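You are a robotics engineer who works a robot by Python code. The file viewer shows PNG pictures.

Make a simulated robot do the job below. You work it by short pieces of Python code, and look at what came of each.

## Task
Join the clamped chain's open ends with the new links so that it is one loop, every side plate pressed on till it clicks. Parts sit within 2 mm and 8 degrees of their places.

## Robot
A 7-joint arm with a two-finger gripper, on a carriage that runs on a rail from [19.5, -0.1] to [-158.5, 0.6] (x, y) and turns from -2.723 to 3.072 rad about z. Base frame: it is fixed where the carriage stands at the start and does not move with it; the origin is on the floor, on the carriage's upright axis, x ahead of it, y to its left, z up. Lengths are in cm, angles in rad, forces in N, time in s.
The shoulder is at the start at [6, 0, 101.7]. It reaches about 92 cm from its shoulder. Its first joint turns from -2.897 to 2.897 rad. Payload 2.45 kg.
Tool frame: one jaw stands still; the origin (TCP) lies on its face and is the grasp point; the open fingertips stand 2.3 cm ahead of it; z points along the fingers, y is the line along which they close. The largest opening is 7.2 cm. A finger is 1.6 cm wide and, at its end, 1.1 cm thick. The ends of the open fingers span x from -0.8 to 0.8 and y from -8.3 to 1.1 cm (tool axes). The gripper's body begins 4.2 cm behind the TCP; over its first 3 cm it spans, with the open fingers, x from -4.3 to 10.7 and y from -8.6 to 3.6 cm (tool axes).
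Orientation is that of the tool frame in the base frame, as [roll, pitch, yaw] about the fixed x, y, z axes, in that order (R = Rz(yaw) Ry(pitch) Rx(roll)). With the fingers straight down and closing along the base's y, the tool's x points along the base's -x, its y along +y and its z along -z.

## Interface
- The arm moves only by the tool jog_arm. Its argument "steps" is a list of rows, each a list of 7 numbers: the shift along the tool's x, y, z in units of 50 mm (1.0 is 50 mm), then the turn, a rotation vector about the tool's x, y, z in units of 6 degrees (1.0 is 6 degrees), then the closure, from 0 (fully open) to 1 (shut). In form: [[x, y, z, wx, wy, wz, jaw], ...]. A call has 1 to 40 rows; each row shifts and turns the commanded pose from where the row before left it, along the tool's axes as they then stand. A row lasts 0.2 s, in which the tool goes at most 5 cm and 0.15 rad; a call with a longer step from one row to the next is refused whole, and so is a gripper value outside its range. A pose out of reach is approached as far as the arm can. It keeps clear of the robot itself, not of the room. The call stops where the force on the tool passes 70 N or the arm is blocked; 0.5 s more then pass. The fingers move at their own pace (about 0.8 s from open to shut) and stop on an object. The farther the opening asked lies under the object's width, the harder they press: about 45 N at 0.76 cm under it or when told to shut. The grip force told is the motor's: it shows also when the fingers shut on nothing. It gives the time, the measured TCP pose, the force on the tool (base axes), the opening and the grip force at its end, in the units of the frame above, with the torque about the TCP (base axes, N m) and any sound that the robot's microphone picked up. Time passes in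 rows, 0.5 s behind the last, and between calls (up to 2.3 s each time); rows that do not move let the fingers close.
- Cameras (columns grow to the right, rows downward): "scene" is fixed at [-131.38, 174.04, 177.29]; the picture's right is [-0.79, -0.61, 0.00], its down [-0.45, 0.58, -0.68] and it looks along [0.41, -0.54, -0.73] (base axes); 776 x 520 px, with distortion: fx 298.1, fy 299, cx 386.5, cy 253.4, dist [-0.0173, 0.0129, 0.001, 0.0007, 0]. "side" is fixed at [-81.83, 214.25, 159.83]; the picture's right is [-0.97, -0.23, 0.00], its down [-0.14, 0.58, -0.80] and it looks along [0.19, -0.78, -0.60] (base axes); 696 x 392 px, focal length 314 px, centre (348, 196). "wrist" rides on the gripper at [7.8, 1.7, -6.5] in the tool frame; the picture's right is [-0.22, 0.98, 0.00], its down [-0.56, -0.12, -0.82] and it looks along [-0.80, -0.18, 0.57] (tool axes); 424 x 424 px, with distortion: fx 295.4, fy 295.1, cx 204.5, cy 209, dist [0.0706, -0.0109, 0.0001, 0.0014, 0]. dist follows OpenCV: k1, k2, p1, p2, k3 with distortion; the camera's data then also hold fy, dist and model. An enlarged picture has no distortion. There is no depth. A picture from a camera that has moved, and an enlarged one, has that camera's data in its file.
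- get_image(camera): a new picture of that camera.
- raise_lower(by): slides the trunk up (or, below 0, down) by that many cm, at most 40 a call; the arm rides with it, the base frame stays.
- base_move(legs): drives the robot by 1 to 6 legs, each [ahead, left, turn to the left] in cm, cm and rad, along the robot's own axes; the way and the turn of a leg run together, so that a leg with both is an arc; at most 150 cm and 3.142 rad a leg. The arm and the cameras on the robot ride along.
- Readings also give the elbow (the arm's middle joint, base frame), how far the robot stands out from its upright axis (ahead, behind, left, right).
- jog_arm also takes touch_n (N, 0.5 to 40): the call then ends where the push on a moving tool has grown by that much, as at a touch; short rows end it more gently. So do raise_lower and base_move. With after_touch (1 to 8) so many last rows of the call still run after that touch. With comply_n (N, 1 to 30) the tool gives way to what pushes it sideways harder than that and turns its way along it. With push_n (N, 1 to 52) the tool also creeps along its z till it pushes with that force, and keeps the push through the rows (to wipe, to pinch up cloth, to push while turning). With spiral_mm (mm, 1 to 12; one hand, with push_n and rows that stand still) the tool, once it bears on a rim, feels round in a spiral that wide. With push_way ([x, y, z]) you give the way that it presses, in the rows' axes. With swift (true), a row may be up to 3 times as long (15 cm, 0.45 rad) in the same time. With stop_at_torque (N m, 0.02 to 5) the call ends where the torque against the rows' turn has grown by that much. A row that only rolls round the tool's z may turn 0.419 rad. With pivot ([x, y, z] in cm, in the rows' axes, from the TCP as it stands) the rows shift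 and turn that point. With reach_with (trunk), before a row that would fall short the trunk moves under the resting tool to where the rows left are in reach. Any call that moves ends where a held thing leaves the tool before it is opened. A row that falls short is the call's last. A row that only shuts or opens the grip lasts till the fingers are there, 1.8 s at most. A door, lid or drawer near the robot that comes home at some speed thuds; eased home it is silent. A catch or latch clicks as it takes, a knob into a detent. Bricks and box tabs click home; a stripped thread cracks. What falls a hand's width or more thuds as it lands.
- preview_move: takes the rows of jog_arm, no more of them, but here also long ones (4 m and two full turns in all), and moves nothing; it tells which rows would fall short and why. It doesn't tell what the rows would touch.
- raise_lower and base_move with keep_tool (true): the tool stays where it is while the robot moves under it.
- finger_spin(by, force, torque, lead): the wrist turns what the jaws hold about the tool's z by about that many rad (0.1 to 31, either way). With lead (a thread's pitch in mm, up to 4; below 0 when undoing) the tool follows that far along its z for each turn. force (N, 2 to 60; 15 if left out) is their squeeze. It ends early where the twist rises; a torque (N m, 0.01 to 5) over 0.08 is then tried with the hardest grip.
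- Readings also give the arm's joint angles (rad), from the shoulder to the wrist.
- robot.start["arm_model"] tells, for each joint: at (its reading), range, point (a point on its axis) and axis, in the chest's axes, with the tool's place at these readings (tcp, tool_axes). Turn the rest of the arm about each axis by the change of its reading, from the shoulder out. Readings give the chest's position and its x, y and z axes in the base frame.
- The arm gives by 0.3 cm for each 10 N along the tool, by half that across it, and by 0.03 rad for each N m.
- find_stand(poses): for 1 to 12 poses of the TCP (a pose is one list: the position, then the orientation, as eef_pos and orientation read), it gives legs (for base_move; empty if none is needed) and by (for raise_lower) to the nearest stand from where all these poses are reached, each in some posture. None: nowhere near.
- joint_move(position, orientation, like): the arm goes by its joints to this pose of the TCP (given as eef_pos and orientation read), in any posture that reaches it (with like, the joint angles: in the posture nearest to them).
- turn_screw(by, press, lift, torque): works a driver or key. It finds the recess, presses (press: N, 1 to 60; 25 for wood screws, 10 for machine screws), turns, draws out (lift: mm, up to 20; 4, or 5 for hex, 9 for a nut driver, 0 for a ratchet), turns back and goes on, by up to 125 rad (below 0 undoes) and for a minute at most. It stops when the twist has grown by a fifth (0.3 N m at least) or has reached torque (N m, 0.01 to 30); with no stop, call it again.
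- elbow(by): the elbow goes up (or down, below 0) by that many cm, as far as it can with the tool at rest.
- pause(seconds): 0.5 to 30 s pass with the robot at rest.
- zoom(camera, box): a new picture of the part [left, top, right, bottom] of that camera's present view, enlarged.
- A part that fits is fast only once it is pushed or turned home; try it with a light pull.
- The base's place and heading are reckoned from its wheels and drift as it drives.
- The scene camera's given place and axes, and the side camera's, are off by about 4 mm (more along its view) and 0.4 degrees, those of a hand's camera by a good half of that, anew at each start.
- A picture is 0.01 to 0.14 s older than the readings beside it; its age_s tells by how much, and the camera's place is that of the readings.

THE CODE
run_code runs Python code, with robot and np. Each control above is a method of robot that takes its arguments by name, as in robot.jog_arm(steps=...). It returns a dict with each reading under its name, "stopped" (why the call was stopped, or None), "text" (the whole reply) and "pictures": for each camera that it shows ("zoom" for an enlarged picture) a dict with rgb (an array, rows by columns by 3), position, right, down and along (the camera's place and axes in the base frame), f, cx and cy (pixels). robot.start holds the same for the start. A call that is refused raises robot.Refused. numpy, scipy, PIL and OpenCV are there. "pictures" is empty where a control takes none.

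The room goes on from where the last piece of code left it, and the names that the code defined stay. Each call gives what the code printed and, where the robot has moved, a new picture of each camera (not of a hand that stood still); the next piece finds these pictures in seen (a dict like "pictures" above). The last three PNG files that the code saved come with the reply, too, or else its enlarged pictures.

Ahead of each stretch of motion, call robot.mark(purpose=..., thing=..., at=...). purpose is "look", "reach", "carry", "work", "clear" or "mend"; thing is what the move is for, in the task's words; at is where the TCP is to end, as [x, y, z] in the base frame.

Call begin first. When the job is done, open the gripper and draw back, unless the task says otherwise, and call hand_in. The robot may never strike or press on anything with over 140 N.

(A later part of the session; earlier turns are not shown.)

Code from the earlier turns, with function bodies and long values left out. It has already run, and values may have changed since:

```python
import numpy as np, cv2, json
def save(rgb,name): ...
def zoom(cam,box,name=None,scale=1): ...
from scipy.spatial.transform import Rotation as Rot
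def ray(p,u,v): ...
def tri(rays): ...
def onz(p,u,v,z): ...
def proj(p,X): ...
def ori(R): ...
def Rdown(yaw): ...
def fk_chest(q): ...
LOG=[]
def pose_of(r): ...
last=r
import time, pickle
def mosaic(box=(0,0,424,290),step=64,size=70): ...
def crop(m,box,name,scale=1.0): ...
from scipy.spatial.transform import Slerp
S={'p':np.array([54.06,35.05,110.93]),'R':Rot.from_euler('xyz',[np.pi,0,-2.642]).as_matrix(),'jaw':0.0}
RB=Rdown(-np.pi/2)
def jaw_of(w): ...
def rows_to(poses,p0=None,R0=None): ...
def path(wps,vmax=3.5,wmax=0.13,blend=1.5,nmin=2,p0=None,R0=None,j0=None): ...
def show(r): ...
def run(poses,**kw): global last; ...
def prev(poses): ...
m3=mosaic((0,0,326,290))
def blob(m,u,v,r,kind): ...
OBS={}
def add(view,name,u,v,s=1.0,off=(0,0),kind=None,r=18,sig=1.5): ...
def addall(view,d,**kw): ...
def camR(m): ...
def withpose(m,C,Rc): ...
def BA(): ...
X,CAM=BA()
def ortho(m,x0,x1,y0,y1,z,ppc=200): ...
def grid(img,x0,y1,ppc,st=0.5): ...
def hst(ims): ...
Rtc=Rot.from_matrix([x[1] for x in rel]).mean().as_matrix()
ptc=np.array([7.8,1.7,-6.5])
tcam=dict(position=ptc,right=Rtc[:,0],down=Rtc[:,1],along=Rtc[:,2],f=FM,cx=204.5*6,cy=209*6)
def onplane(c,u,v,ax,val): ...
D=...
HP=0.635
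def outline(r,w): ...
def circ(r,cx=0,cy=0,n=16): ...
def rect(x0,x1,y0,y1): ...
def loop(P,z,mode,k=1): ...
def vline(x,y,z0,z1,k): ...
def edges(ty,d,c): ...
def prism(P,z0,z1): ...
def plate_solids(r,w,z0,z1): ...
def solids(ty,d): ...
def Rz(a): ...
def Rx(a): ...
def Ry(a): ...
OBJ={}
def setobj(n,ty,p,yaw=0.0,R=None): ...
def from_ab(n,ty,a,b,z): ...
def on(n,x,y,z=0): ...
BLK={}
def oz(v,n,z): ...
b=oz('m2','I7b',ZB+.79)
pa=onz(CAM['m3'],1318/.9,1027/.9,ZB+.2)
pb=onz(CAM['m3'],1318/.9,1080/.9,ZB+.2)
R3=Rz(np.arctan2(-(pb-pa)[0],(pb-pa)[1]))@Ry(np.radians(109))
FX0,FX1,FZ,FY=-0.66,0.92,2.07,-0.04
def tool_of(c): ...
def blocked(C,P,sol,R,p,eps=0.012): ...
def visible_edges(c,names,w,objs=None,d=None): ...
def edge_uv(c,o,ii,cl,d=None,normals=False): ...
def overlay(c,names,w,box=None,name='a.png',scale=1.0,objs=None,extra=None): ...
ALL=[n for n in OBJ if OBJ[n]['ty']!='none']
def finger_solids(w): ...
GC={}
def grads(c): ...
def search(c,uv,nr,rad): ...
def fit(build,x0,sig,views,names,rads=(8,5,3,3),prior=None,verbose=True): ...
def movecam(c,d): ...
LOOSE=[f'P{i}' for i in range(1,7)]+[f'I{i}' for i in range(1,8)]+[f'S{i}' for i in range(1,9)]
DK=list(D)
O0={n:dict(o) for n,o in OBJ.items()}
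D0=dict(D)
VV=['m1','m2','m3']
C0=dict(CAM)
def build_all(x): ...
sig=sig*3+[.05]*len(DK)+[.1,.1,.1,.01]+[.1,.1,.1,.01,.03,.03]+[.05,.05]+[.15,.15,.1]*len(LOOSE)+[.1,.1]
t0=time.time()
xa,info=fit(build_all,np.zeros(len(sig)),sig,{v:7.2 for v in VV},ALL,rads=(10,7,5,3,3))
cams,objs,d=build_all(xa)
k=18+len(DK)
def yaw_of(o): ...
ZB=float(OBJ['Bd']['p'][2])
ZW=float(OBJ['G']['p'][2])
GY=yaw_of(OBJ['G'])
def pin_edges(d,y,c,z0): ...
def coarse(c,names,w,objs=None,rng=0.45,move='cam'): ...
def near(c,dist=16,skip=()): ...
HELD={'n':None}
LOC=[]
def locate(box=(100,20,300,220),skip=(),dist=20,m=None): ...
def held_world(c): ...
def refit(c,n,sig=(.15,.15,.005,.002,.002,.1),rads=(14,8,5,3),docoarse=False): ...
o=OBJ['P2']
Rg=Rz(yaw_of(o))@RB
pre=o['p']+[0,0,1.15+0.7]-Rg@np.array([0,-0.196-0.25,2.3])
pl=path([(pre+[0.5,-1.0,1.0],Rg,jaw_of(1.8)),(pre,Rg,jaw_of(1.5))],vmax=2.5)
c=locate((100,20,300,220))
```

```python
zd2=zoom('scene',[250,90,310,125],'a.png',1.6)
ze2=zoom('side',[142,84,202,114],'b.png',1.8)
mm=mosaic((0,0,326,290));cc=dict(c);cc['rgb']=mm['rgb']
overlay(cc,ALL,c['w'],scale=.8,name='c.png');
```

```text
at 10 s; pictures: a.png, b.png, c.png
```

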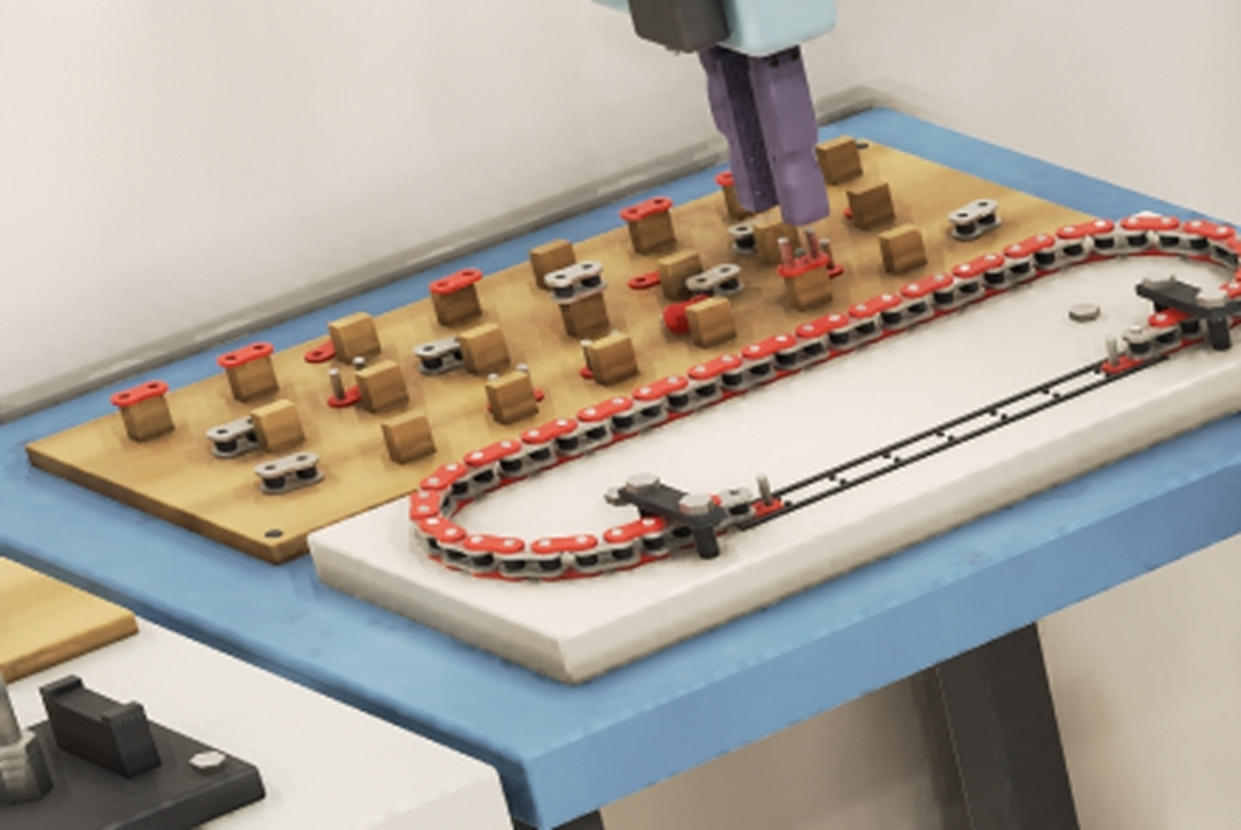

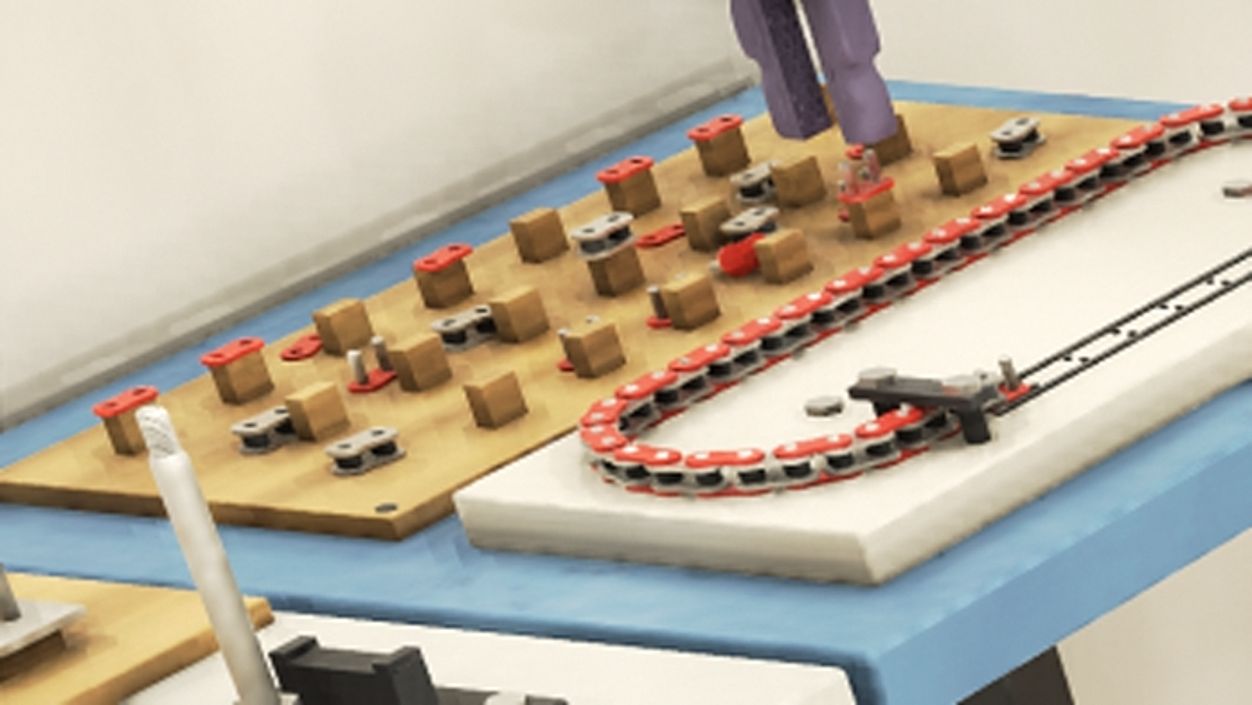

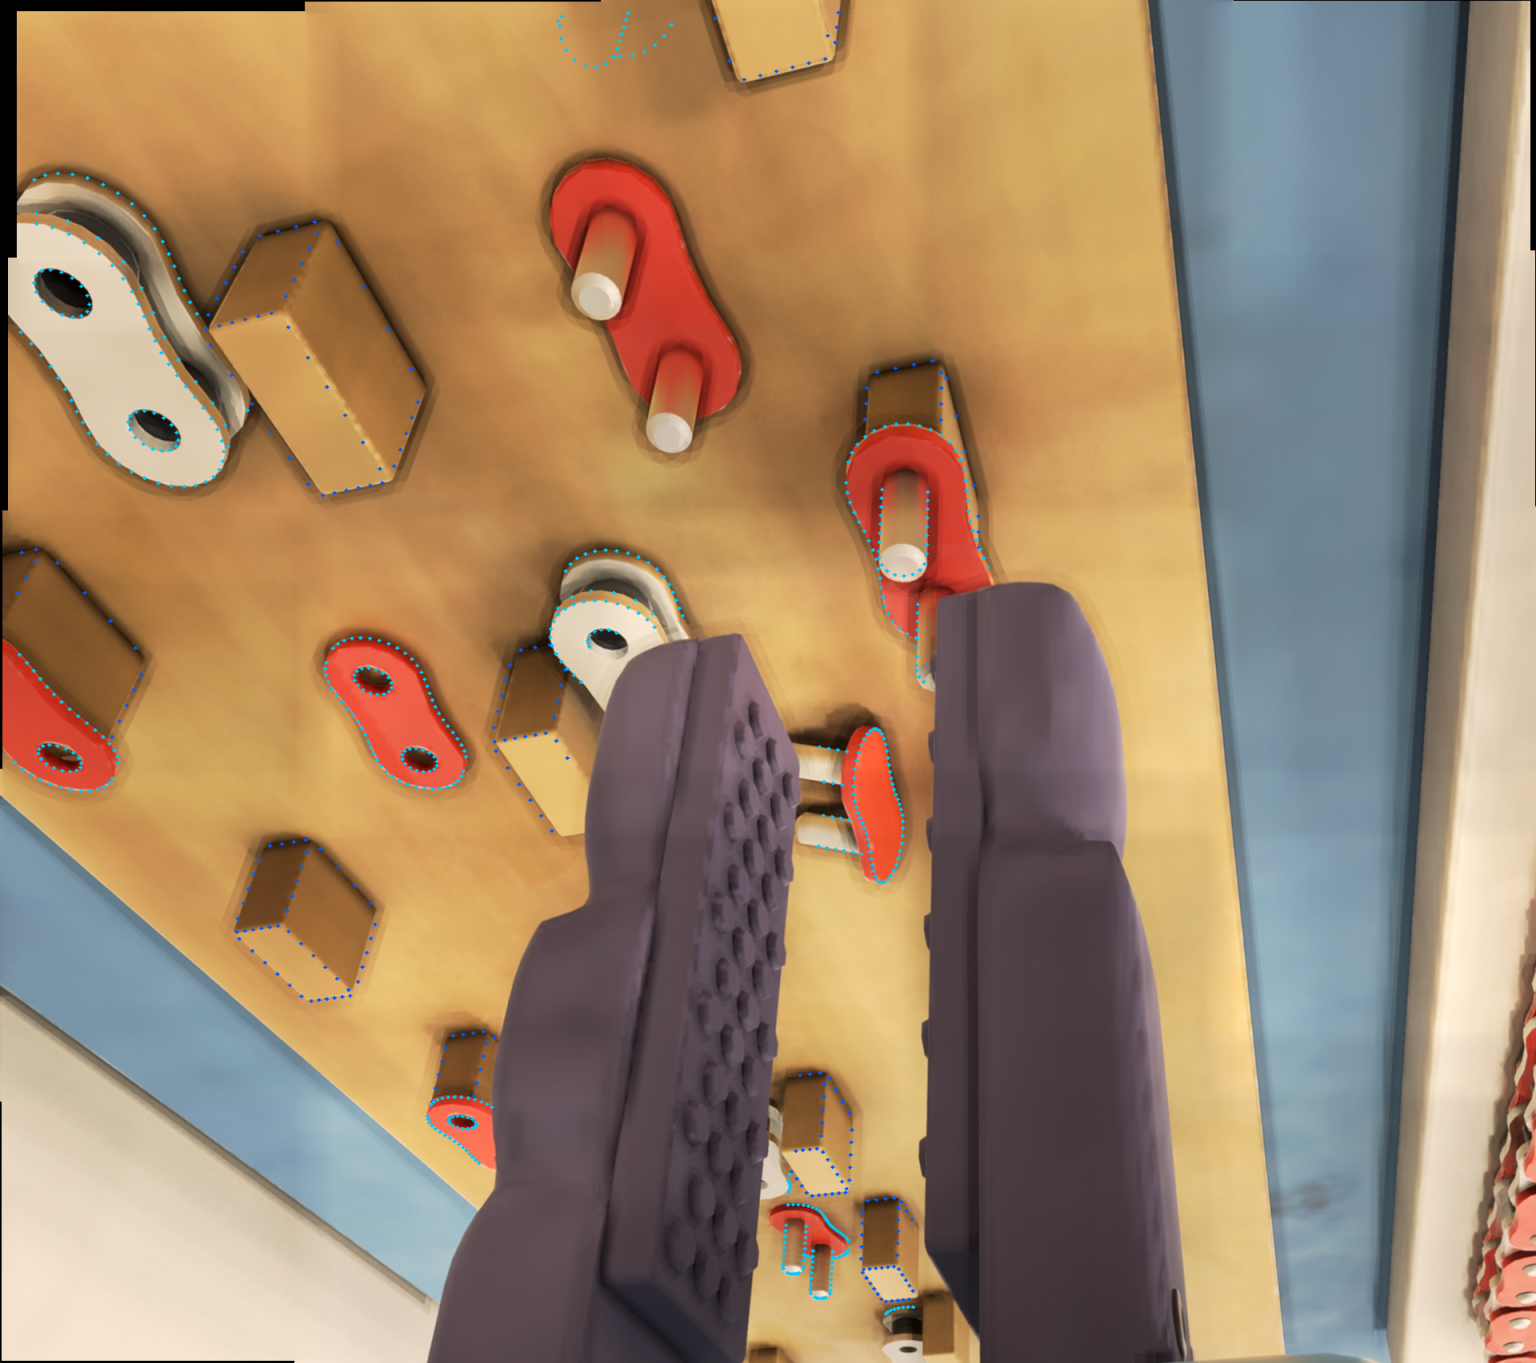

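```python
D.update(hp=1.21)
c['rgb']=mm['rgb']
def px_of(c,names,u,v,scale,box=None):
    nz=np.argwhere(c['rgb'][::8,::8].max(2)>0)*8;return (u+.5)/scale-.5+nz[:,1].min(),(v+.5)/scale-.5+nz[:,0].min()
a=onz(c,*px_of(c,0,596,301,.8),ZB+1.21);b=onz(c,*px_of(c,0,669,436,.8),ZB+1.21);print(a,b,np.linalg.norm(a-b))
from_ab('P1','pin',a,b,ZB)
c=locate(m=mm,skip=('P1',));refit(c,'P1');refit(c,'P2');refit(c,'P3',sig=(.1,.1,.05,.03,.05,.05))
overlay(c,ALL,c['w'],box=(600,150,1500,1150),scale=1.3,name='a.png')
save(hst([cv2.resize(m3['rgb'][920:1120,130:330],None,fx=4,fy=4,interpolation=cv2.INTER_CUBIC),cv2.resize(mm['rgb'][790:990,850:1050],None,fx=4,fy=4,interpolation=cv2.INTER_CUBIC)]),'b.png')
```

```text
[85.667 19.921 87.028] [85.572 21.175 87.028] 1.2582648410950348
fit: n 526 median px 0.64 inliers 0.86
 T [83.238 22.376 91.324] T-cmd [ 0.02  -0.141 -0.04 ] rot [ 0.001 -0.001  0.003] T-read [ 0.118 -0.194 -0.156] sd [0.011 0.012 0.014]
fit: n 94 median px 0.27 inliers 0.83
  P1 [85.637 20.542 85.819] yaw 4.06 up [-0.  0.  1.] moved [ 0.018 -0.006  0.001] sd [0.004 0.005 0.005 0.002 0.002 0.005]
fit: n 79 median px 0.66 inliers 0.85
  P2 [83.665 22.516 87.214] yaw -0.27 up [-0.  0.  1.] moved [0.001 0.002 0.   ] sd [0.003 0.008 0.005 0.002 0.002 0.005]
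fit: n 73 median px 0.37 inliers 0.89
  P3 [85.312 26.87  86.371] yaw -5.89 up [ 0.946 -0.096 -0.31 ] moved [-0.005 -0.008  0.005] sd [0.015 0.046 0.043 0.011 0.012 0.006]
at 10 s; pictures: a.png, b.png
```

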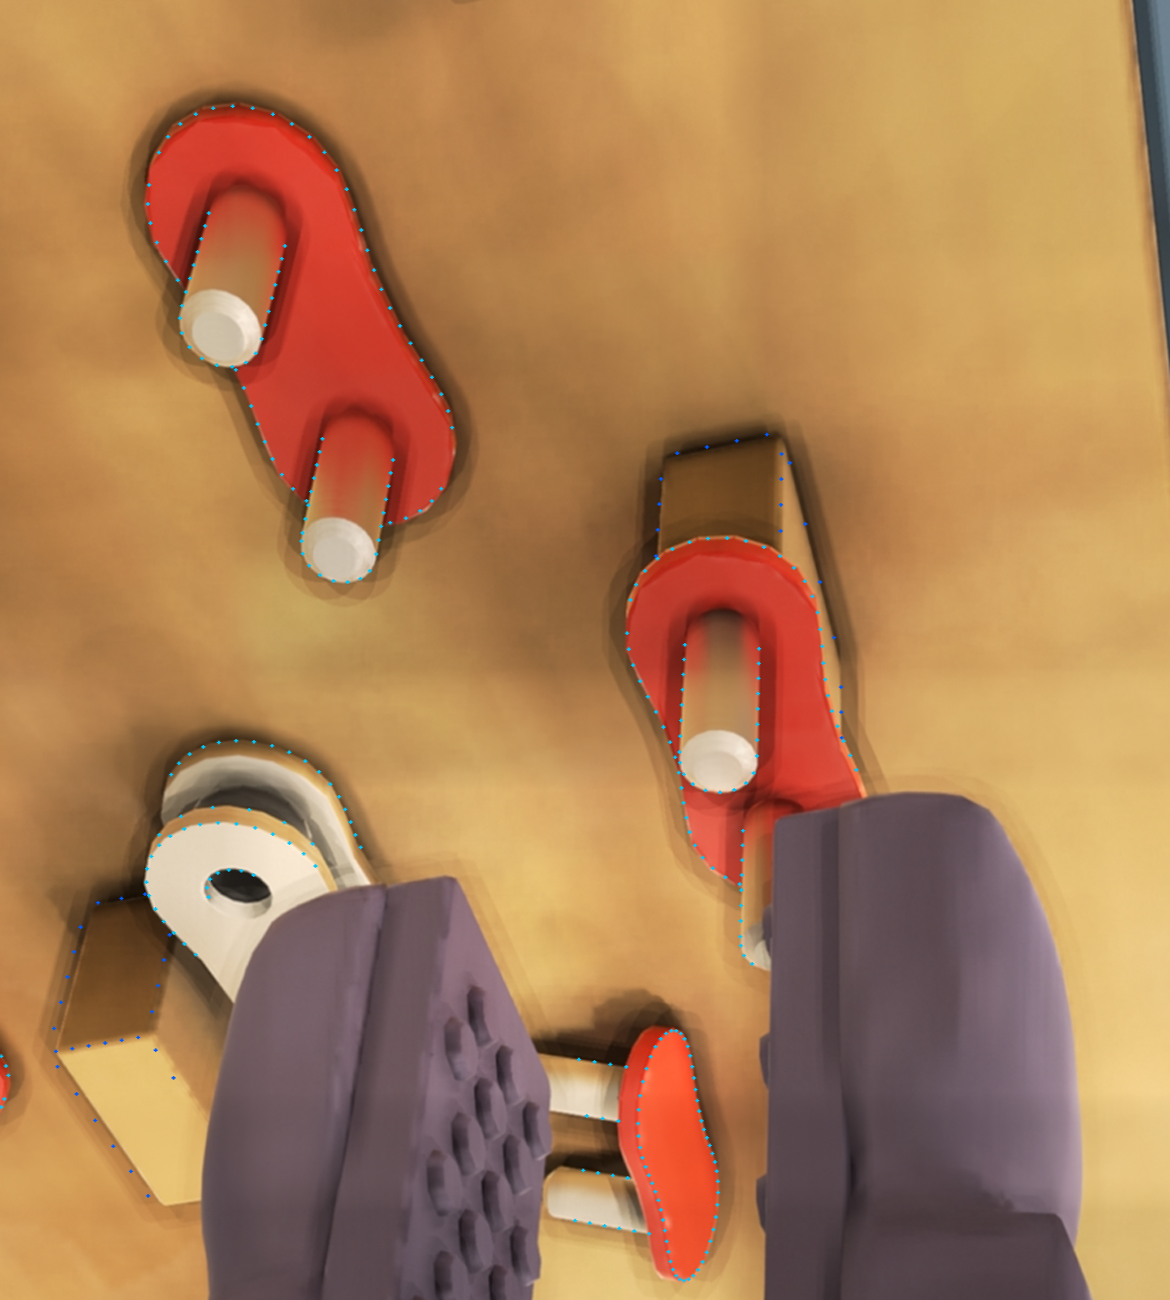

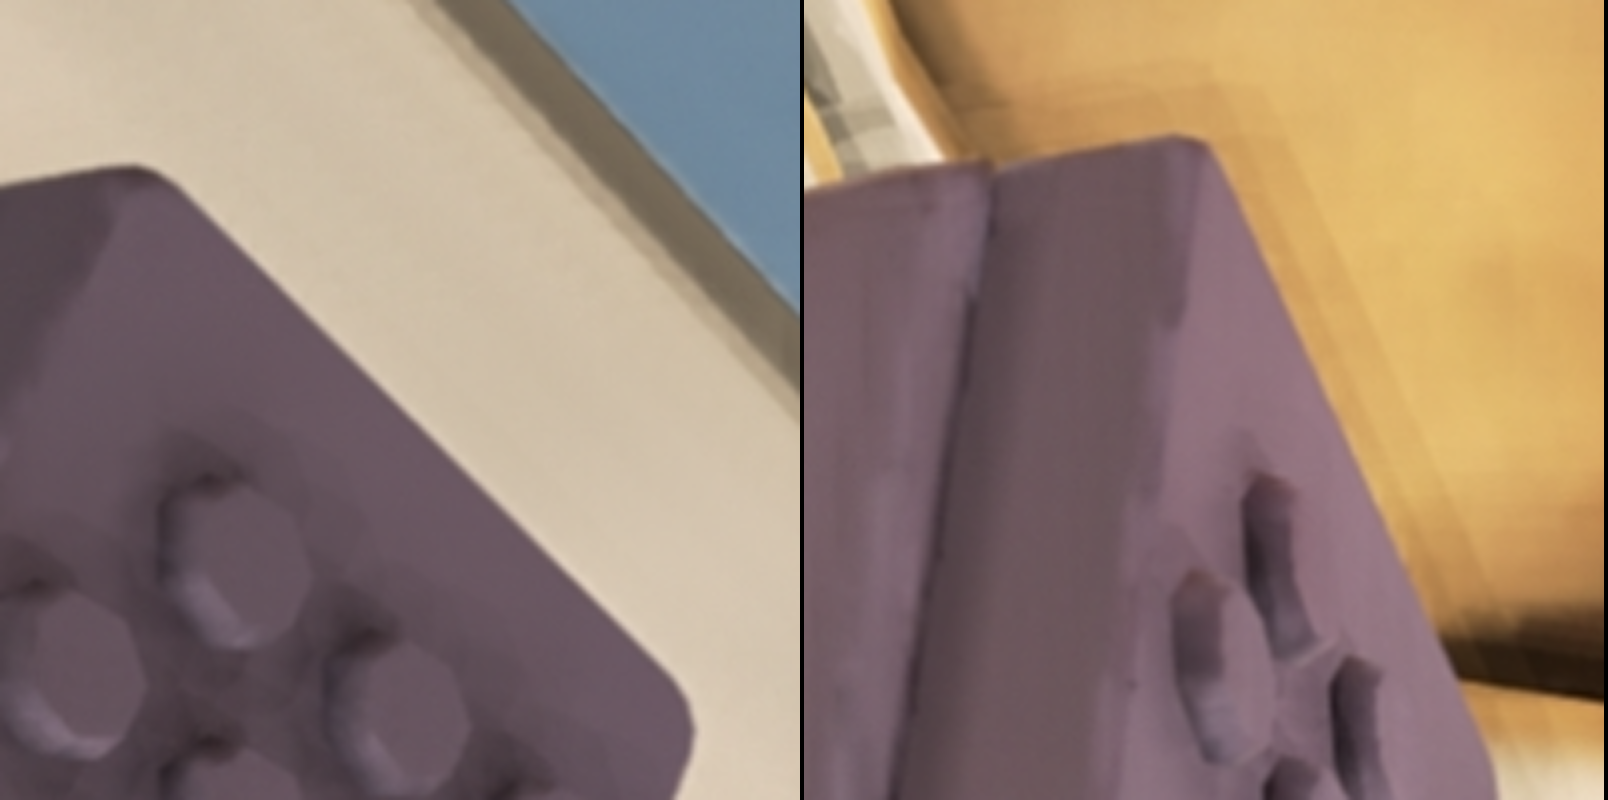

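```python
for w in (1.45,1.5):
    o1_,d1=ray(tcam,167.3,959.3);o2_,d2=ray(tcam,949.8,822.3)
    Xc,e=tri([(o1_+[0,7.2,0],d1),(o2_+[0,w,0],d2)]);print(w,Xc,e,'fixed corner',onplane(tcam,1195.5,780,0,Xc[0]),onplane(tcam,1195.5,780,2,Xc[2]))
    print(' far corner',onplane(tcam,306.5,1097,1,Xc[1]-7.2),onplane(tcam,850+(1497-804)/4,790+755/4,1,Xc[1]-w))
print([ (l[2]['gripper_width']) for l in LOG], robot.get_image(camera='wrist').keys())
```

```text
1.45 [ 0.668 -0.248  2.269] [0.01, 0.01] fixed corner [ 0.668 -0.081  2.238] [ 0.644 -0.087  2.269]
 far corner [-0.854 -7.448  2.279] [-0.846 -1.698  2.302]
1.5 [ 0.73  -0.169  2.193] [0.009, 0.009] fixed corner [ 0.73  -0.065  2.162] [ 0.706 -0.071  2.193]
 far corner [-0.779 -7.369  2.203] [-0.771 -1.669  2.226]
[7.2, 7.2, 1.45] dict_keys(['stopped', 'text', 'taken', 'pictures'])
at 10 s; pictures: none, as the robot has not moved
```

```python
FX0,FX1,FXC,FZ,FY=-0.80,0.76,-0.02,2.2,-0.10
def finger_solids(w): return [prism(rect(FX0-.03,FX1+.05,FY+.0,FY+1.3),-5,FZ+.04),prism(rect(FX0-.03,FX1+.05,FY-w-1.3,FY-w+.0),-5,FZ+.04),prism(rect(-2.4,2.4,-8.6,3.6),-9,-4.3)]
def cmd_for(pT,RT,c=None,rot=True):
    """commanded pose that should bring the camera-derived tool frame to pT,RT (offset as last measured)"""
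    L=LOC[-1];dp=L['p']-L['cmd'][0];dR=L['R']@L['cmd'][1].T
    return np.array(pT)-dp,(dR.T@RT if rot else RT)
def line(p,R,jaw,n):
    p0,R0,j0=S['p'],S['R'],S['jaw'];sl=Slerp([0,1],Rot.from_matrix([R0,R]));out=[]
    for i in range(1,n+1):
        s=i/n;s=0.5*s+0.5*(3*s*s-2*s**3);out.append((p0+(p-p0)*s,sl(s).as_matrix(),j0+(jaw-j0)*s))
    return out
o=OBJ['P2'];Rg=Rz(yaw_of(o))@RB
pT=o['p']-Rg@np.array([FXC,FY-.196-.07,FZ+.38]);pc,Rc=cmd_for(pT,Rg);print(pT,pc-S['p'])
pm=np.r_[pc[:2],S['p'][2]-0.5]
pl=path([(pm,Rc,S['jaw']),(pc,Rc,S['jaw'])],vmax=0.6,blend=.2)
r=run(pl)
c=locate((100,20,300,220));print('want',pT);refit(c,'P2');overlay(c,near(c,22),c['w'],scale=1.1);
```

```text
[83.299 22.498 89.794] [ 0.061  0.122 -1.53 ]
t 11.2 pos [83.25, 22.58, 89.79] ori [3.139, 0.001, -1.574] F [0.9, 0.2, -0.4] M [-0.01, 0.02, 0.03] w 1.45 g 0.0 q [0.344, 0.906, 0.307, 1.33, -0.595, 1.115, -1.347] stop: None
   >> joints allow a turn about the tool's z of: [6.109, -1.92]
   err pos [-0.029 -0.059 -0.044] rot [0.002 0.002 0.004]
fit: n 250 median px 0.45 inliers 0.69
 T [83.365 22.463 89.788] T-cmd [ 0.087 -0.175 -0.045] rot [ 0.004 -0.003  0.005] T-read [ 0.115 -0.117 -0.002] sd [0.021 0.011 0.023]
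want [83.299 22.498 89.794]
fit: n 18 median px 1.5 inliers 0.27
  P2 [83.654 22.503 87.214] yaw 4.6 up [-0.  0.  1.] moved [-0.011 -0.013 -0.   ] sd [0.01  0.011 0.005 0.002 0.002 0.016]
at 11 s; pictures: scene, wrist, side, a.png
```

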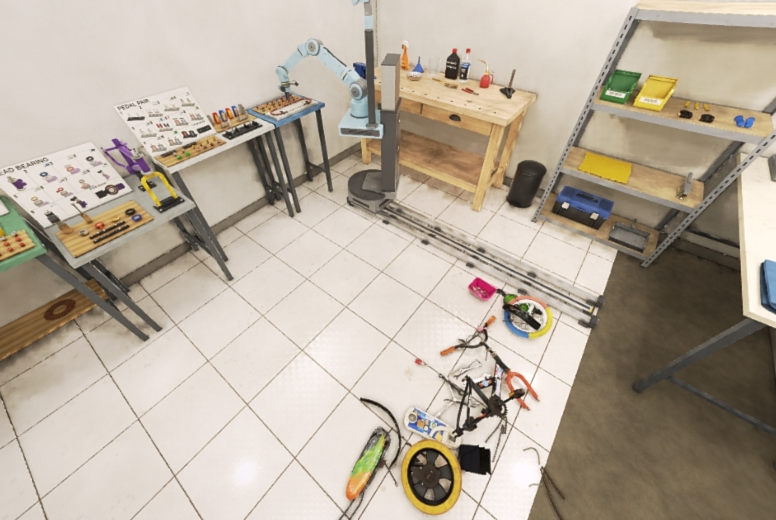

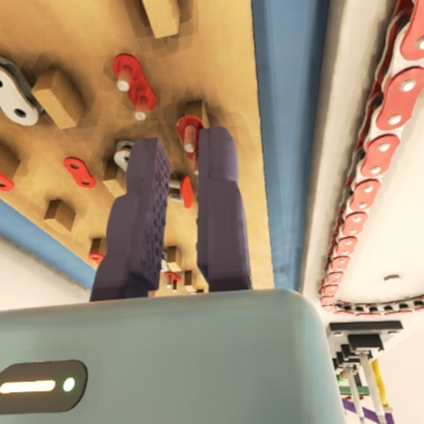

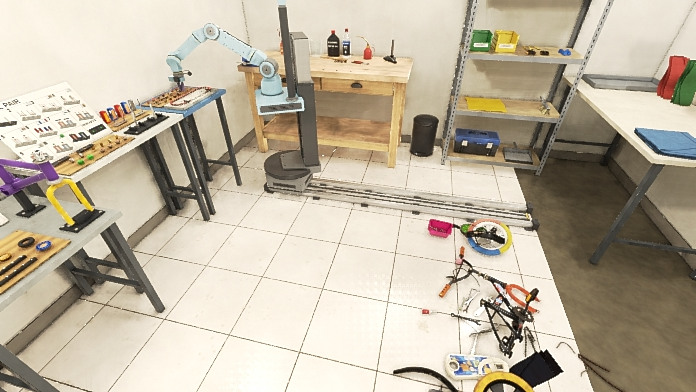

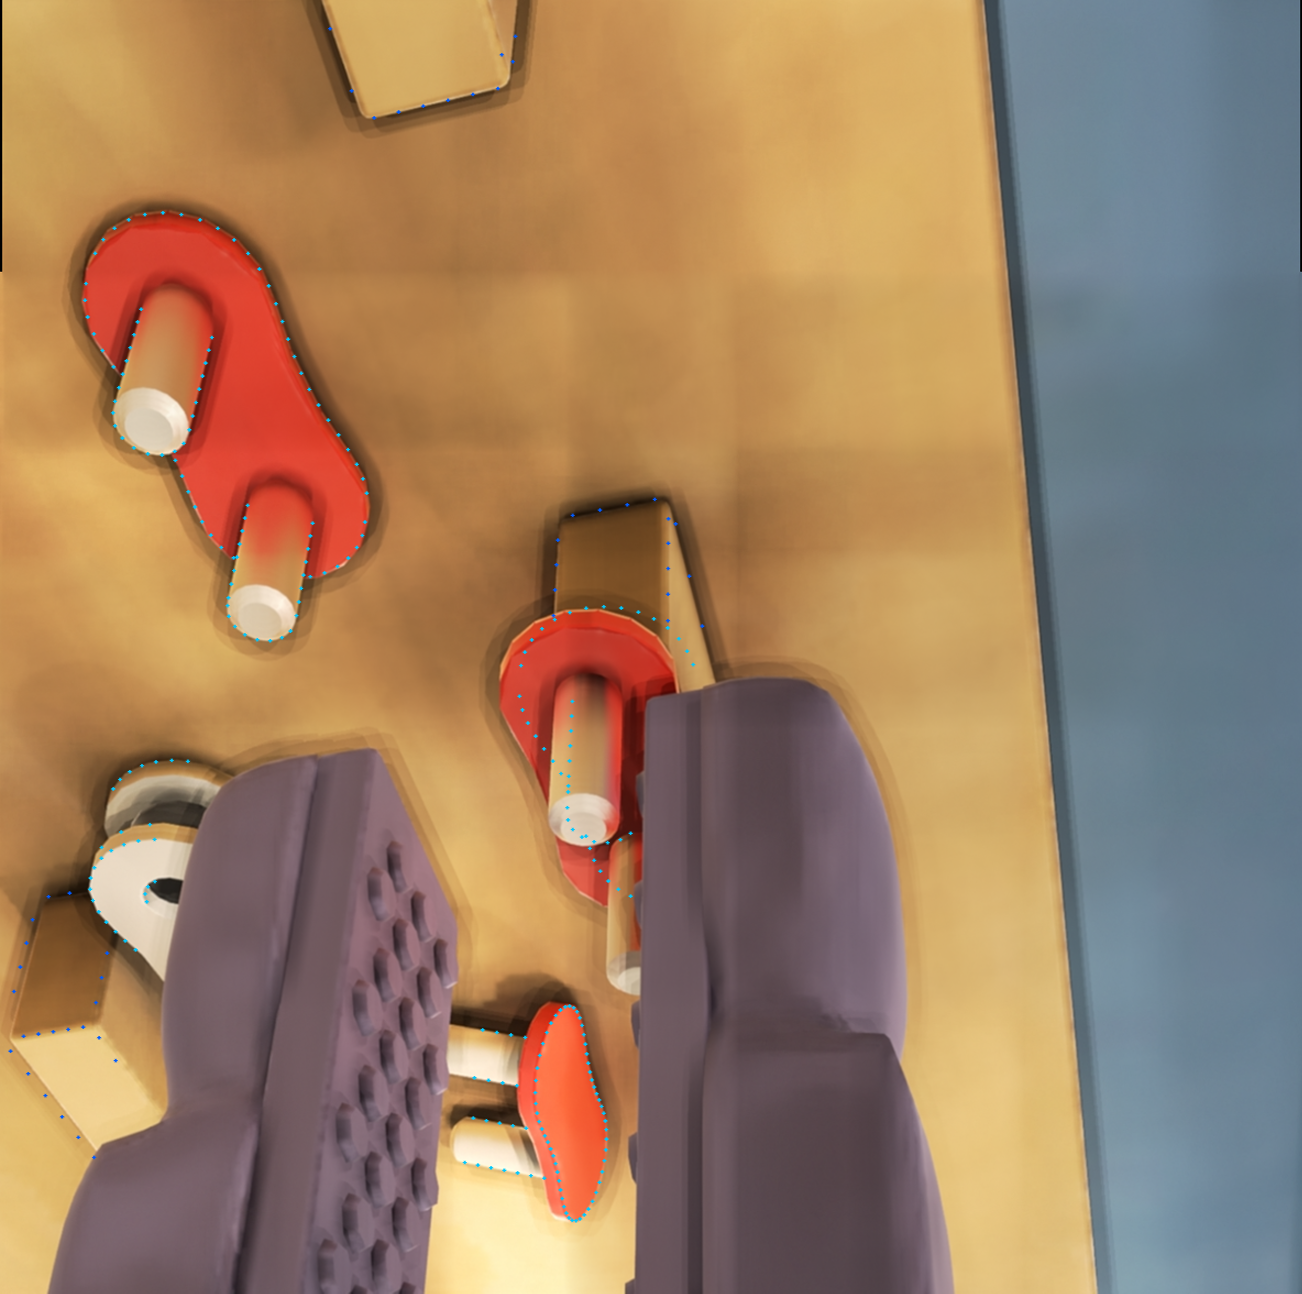

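```python
def score_maps(c,s=1.8):
    g=cv2.GaussianBlur(grads(c),(0,0),s);gx=cv2.Sobel(g,cv2.CV_32F,1,0)/8;gy=cv2.Sobel(g,cv2.CV_32F,0,1)/8
    return (gx*gx).sum(2),(gx*gy).sum(2),(gy*gy).sum(2)
def coarse_part(c,o,objs,n,rng=0.4,yr=12,axes=None,rotax=None):
    """grid search of a part in a plane (default: its resting plane) and about the plane's normal"""
    A,B,Cc=score_maps(c);H,W=A.shape;ob=dict(objs);ob[n]=o;V=visible_edges(c,[n],c['w'],ob);ii,cl=V[n];L=edges(o['ty'],D,cl)[ii,:3]@o['R'].T;N=edge_uv(c,o,ii,cl,None,True)[1]
    ax=np.eye(3)[:2] if axes is None else np.array(axes);rotax=np.array([0,0,1.]) if rotax is None else rotax
    gs=np.arange(-rng,rng+1e-6,.02);G=np.stack(np.meshgrid(gs,gs),-1).reshape(-1,2)@ax;best=[]
    for a in np.radians(np.arange(-yr,yr+.1,2)):
        Ra=Rot.from_rotvec(rotax*a).as_matrix();P=(L@Ra.T+o['p'])[None]+G[:,None];uv=proj(c,P.reshape(-1,3)).reshape(len(G),-1,2).round().astype(int);u=uv[...,0].clip(0,W-1);v=uv[...,1].clip(0,H-1)
        s=np.minimum(np.sqrt(np.maximum(A[v,u]*N[:,0]**2+2*B[v,u]*N[:,0]*N[:,1]+Cc[v,u]*N[:,1]**2,0)),8).mean(1);k=s.argmax();best.append((s[k],G[k],Ra))
    s,g,Ra=max(best,key=lambda b:b[0]);return dict(ty=o['ty'],p=o['p']+g,R=Ra@o['R'])
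def find(c,n,rng=0.4,yr=12,**kw):
    p0=OBJ[n]['p'].copy();ob={k:v for k,v in OBJ.items() if k!=HELD['n']}
    OBJ[n]=coarse_part(c,OBJ[n],ob,n,rng,yr);info=refit(c,n,rads=(8,5,3,3),**kw);print('  total move',OBJ[n]['p']-p0);return info
def inT(c,n):
    p,R=tool_of(c);o=OBJ[n];q=R.T@(o['p']-p);Rr=R.T@o['R'];return q,Rr
setobj('P2','pin',[83.8,22.516,87.214],np.radians(-.3))
c=locate(m=c if False else {**c,'position':c['position']},skip=('P2',))
find(c,'P2');q,Rr=inT(c,'P2');print(q,'pins',q+Rr@[0,HP,0],q-Rr@[0,HP,0])
overlay(c,near(c,22),c['w'],box=(900,500,1400,1100),scale=2);
```

```text
fit: n 234 median px 0.4 inliers 0.81
 T [83.359 22.465 89.78 ] T-cmd [ 0.08  -0.174 -0.053] rot [ 0.004 -0.005  0.005] T-read [ 0.109 -0.115 -0.01 ] sd [0.022 0.011 0.026]
fit: n 64 median px 0.43 inliers 0.88
  P2 [83.808 22.494 87.214] yaw -0.13 up [-0.  0.  1.] moved [ 0.008 -0.002  0.   ] sd [0.004 0.008 0.005 0.002 0.002 0.005]
  total move [ 0.008 -0.022  0.   ]
[-0.023 -0.438  2.568] pins [-0.658 -0.438  2.57 ] [ 0.612 -0.438  2.566]
at 11 s; pictures: a.png
```

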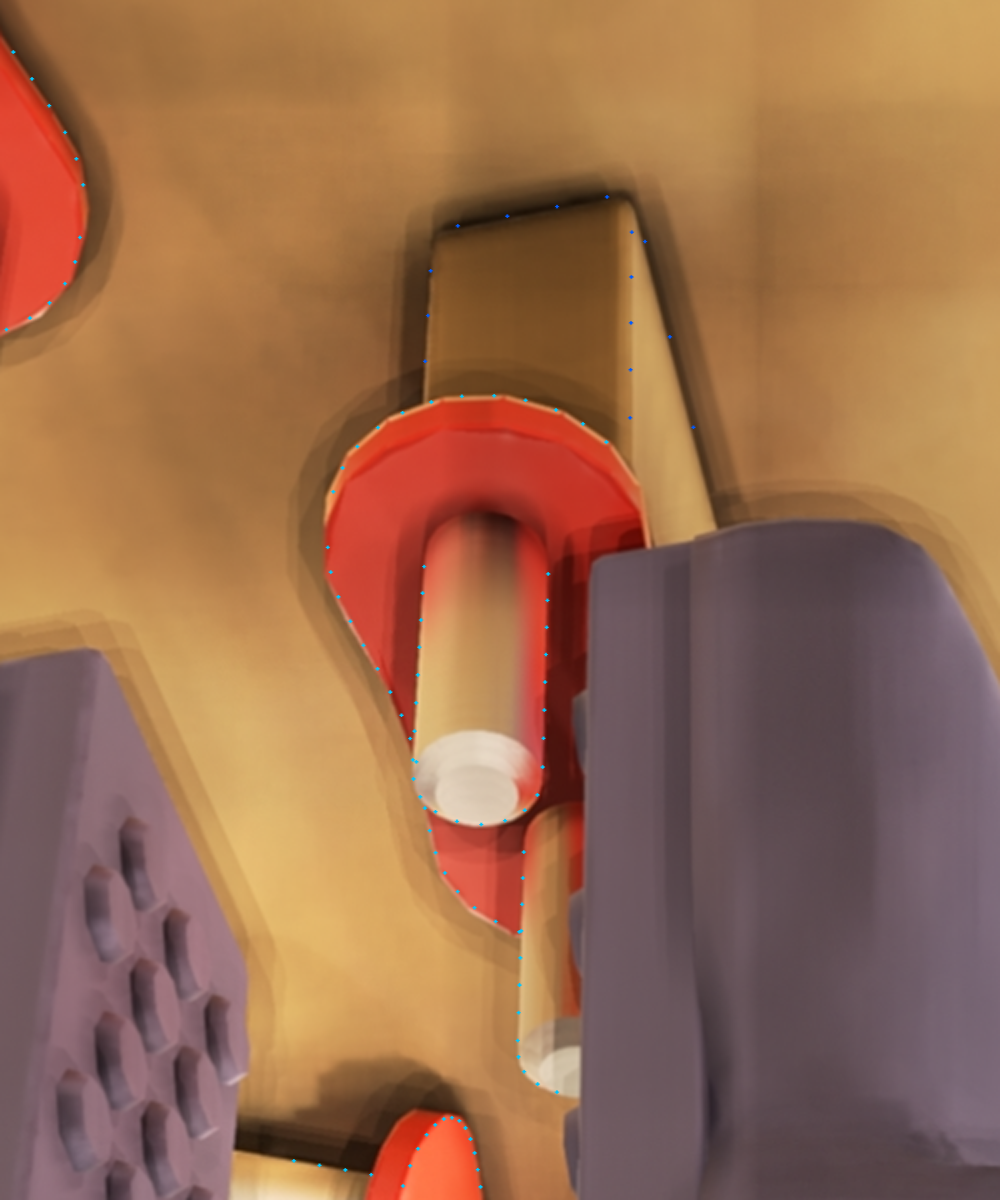

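```python
robot.mark(purpose='reach',thing='pin link on its block',at=list(S['p']))
j=jaw_of(0.15)
r=run([(S['p'],S['R'],jaw_of(0.8)),(S['p'],S['R'],j),(S['p'],S['R'],j)])
c=locate((130,20,264,220),skip=('P2',))
find(c,'P2',sig=(.15,.15,.02,.03,.03,.1));q,Rr=inT(c,'P2');print(q,'pins',q+Rr@[0,HP,0],q-Rr@[0,HP,0],Rr)
overlay(c,near(c,22),c['w'],box=(900,500,1400,1100),scale=2);
```

```text
t 13.0 pos [83.25, 22.58, 89.77] ori [3.139, 0.001, -1.574] F [-0.7, -0.4, 0.6] M [-0.04, 0.01, 0.0] w 0.41 g 37.7 q [0.344, 0.906, 0.307, 1.33, -0.595, 1.115, -1.347] stop: None
   >> mean force: [-0.15, 0.18, 0.24]
   >> joints allow a turn about the tool's z of: [6.109, -1.92]
   err pos [-0.029 -0.059 -0.064] rot [0.002 0.002 0.004]
fit: n 138 median px 0.49 inliers 0.86
 T [83.364 22.466 89.77 ] T-cmd [ 0.085 -0.172 -0.063] rot [ 0.002 -0.002  0.005] T-read [ 0.114 -0.114  0.   ] sd [0.025 0.016 0.037]
fit: n 29 median px 0.55 inliers 0.93
  P2 [83.645 22.494 87.216] yaw 1.36 up [0.002 0.015 1.   ] moved [-0.003 -0.02   0.002] sd [0.046 0.02  0.02  0.016 0.012 0.071]
  total move [-0.163  0.     0.002]
[-0.025 -0.277  2.555] pins [-0.66  -0.26   2.565] [ 0.61  -0.293  2.545] [[-0.026 -1.    -0.016]
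 [-1.     0.026 -0.004]
 [ 0.004  0.016 -1.   ]]
at 13 s; pictures: scene, wrist, side, a.png
```

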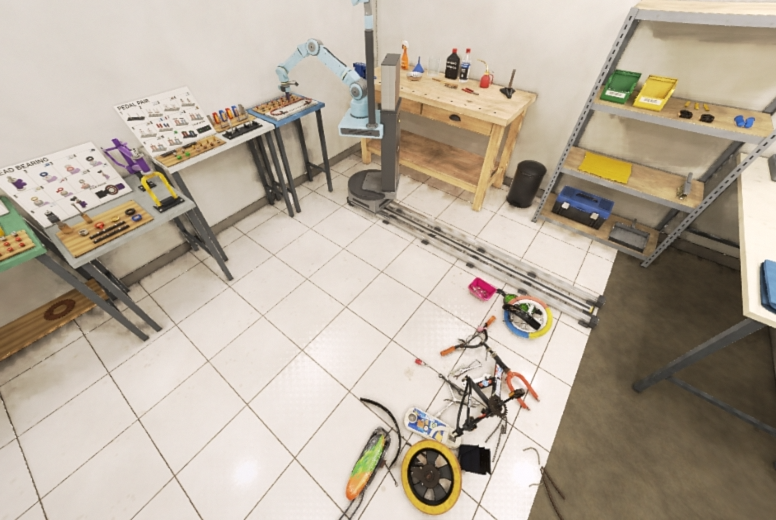

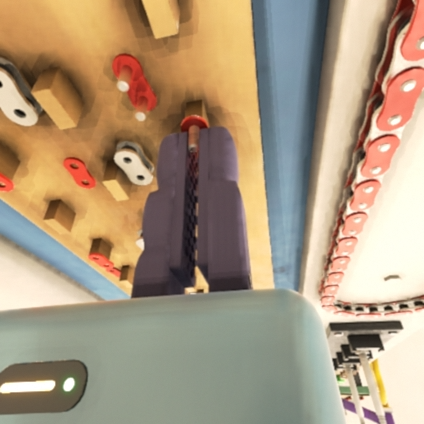

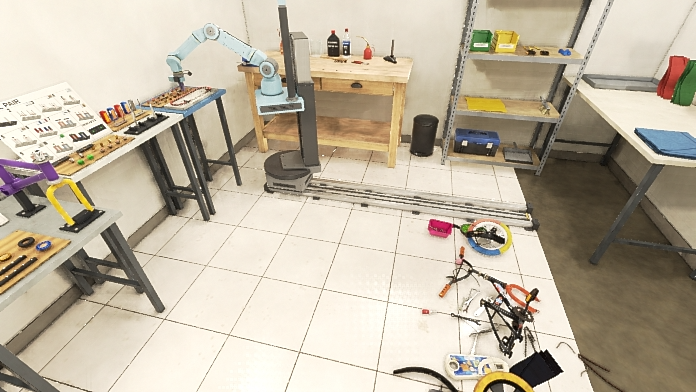

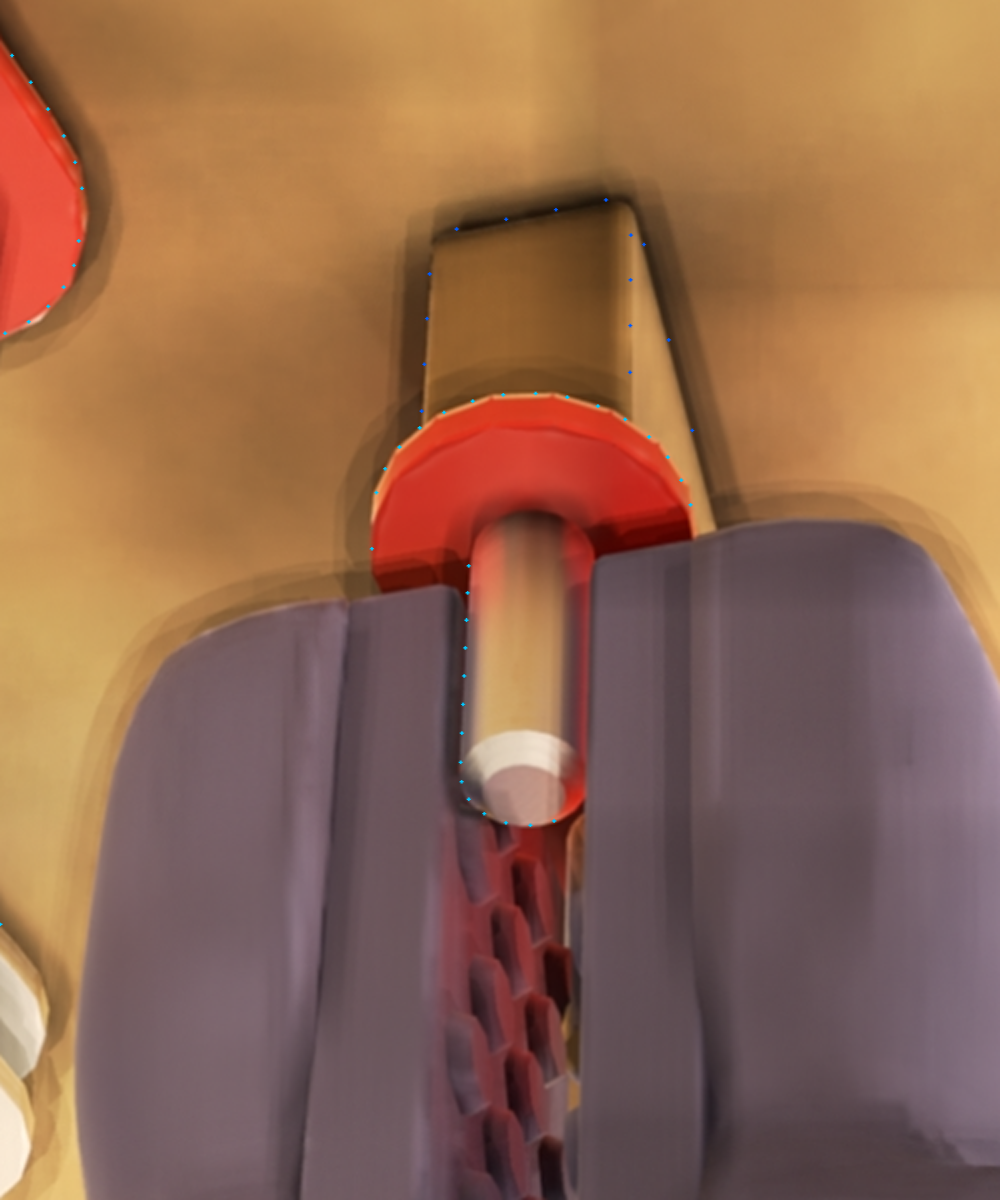

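```python
o1_,d1=ray(tcam,167.3,959.3);o2_,d2=ray(tcam,1129,792)
Xc,e=tri([(o1_+[0,7.2,0],d1),(o2_+[0,.39,0],d2)]);print(Xc,e,onplane(tcam,1195.5,780,0,Xc[0]),onplane(tcam,306.5,1097,1,Xc[1]-7.2))
FY=-0.065
HELD.update(n='P2',ty='pin',p=np.array([-0.025,-0.261,2.565]),R=RB.T@np.eye(3))
def slot(k): return on('G',0,-6.35+2.54*(k-1),0)
def T_for(pw,Rw):
    RT=Rw@HELD['R'].T;return np.array(pw)-RT@HELD['p'],RT
def fit_held(c,sig=(.1,.1,.03,.01,.01,.03),rads=(10,6,4,3),prior=None):
    n=HELD['n'];p0,R0=HELD['p'].copy(),HELD['R'].copy();pt,Rt=tool_of(c)
    def b(x):
        o=dict(OBJ);o[n]=dict(ty=HELD['ty'],p=pt+Rt@(p0+x[:3]),R=Rt@Rot.from_rotvec(x[3:]).as_matrix()@R0);return {'v':c},o,D
    x,info=fit(b,np.zeros(6),sig,{'v':c['w']},[n],rads=rads);HELD['p']=p0+x[:3];HELD['R']=Rot.from_rotvec(x[3:]).as_matrix()@R0
    OBJ[n]=held_world(c);print('  held',HELD['p'],'d',x,'sd',info['sd']);return info
def report(c,target,Rw=None):
    o=held_world(c);OBJ[HELD['n']]=o;Rw=OBJ['G']['R'] if Rw is None else Rw
    e=o['p']-target;w=Rot.from_matrix(o['R']@Rw.T).as_rotvec();print('  PART-TARGET',e,'rot deg',np.degrees(w));return e,w
pT,RT=T_for(slot(1)+[0,0,1.3],OBJ['G']['R']);pc,Rc=cmd_for(pT,RT,rot=False)
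p0=S['p'];pl=path([(p0+[0,0,2.6],S['R'],j),(np.r_[pc[:2]+[2.5,0],p0[2]+2.6],Rc,j),(pc,Rc,j)],vmax=2.5,blend=1.2);prev(pl)
robot.mark(purpose='carry',thing='pin link to the first pocket',at=list(pc-[0,0,1.3]))
r=run(pl)
c=locate((130,20,264,220));fit_held(c,sig=(.05,.02,.01,.003,.01,.003));report(c,slot(1));overlay(c,near(c,22),c['w'],scale=1.2);
```

```text
[ 0.793 -0.084  2.108] [0.014, 0.014] [ 0.793 -0.049  2.086] [-0.698 -7.284  2.121]
every row is in reach
t 15.4 pos [66.8, 23.49, 90.92] ori [3.139, 0.001, -1.574] F [-0.3, 0.0, -0.8] M [-0.02, 0.0, -0.03] w 0.41 g 42.2 q [0.3, 0.607, 0.342, 1.955, -0.513, 0.737, -1.009] stop: None
   >> joints allow a turn about the tool's z of: [6.283, -2.443]
   err pos [-0.012  0.062  0.163] rot [0.001 0.003 0.   ]
fit: n 154 median px 0.46 inliers 0.83
 T [66.857 23.329 90.808] T-cmd [ 0.045 -0.099  0.051] rot [ 0.001 -0.001  0.001] T-read [ 0.057 -0.161 -0.112] sd [0.025 0.024 0.034]
fit: n 24 median px 0.39 inliers 0.85
  held [-0.06  -0.285  2.563] d [-0.035 -0.024 -0.002 -0.     0.001 -0.   ] sd [0.012 0.007 0.01  0.003 0.008 0.003]
  PART-TARGET [-0.013  0.112  1.417] rot deg [-0.003 -0.048  0.066]
at 15 s; pictures: scene, wrist, side, a.png
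```

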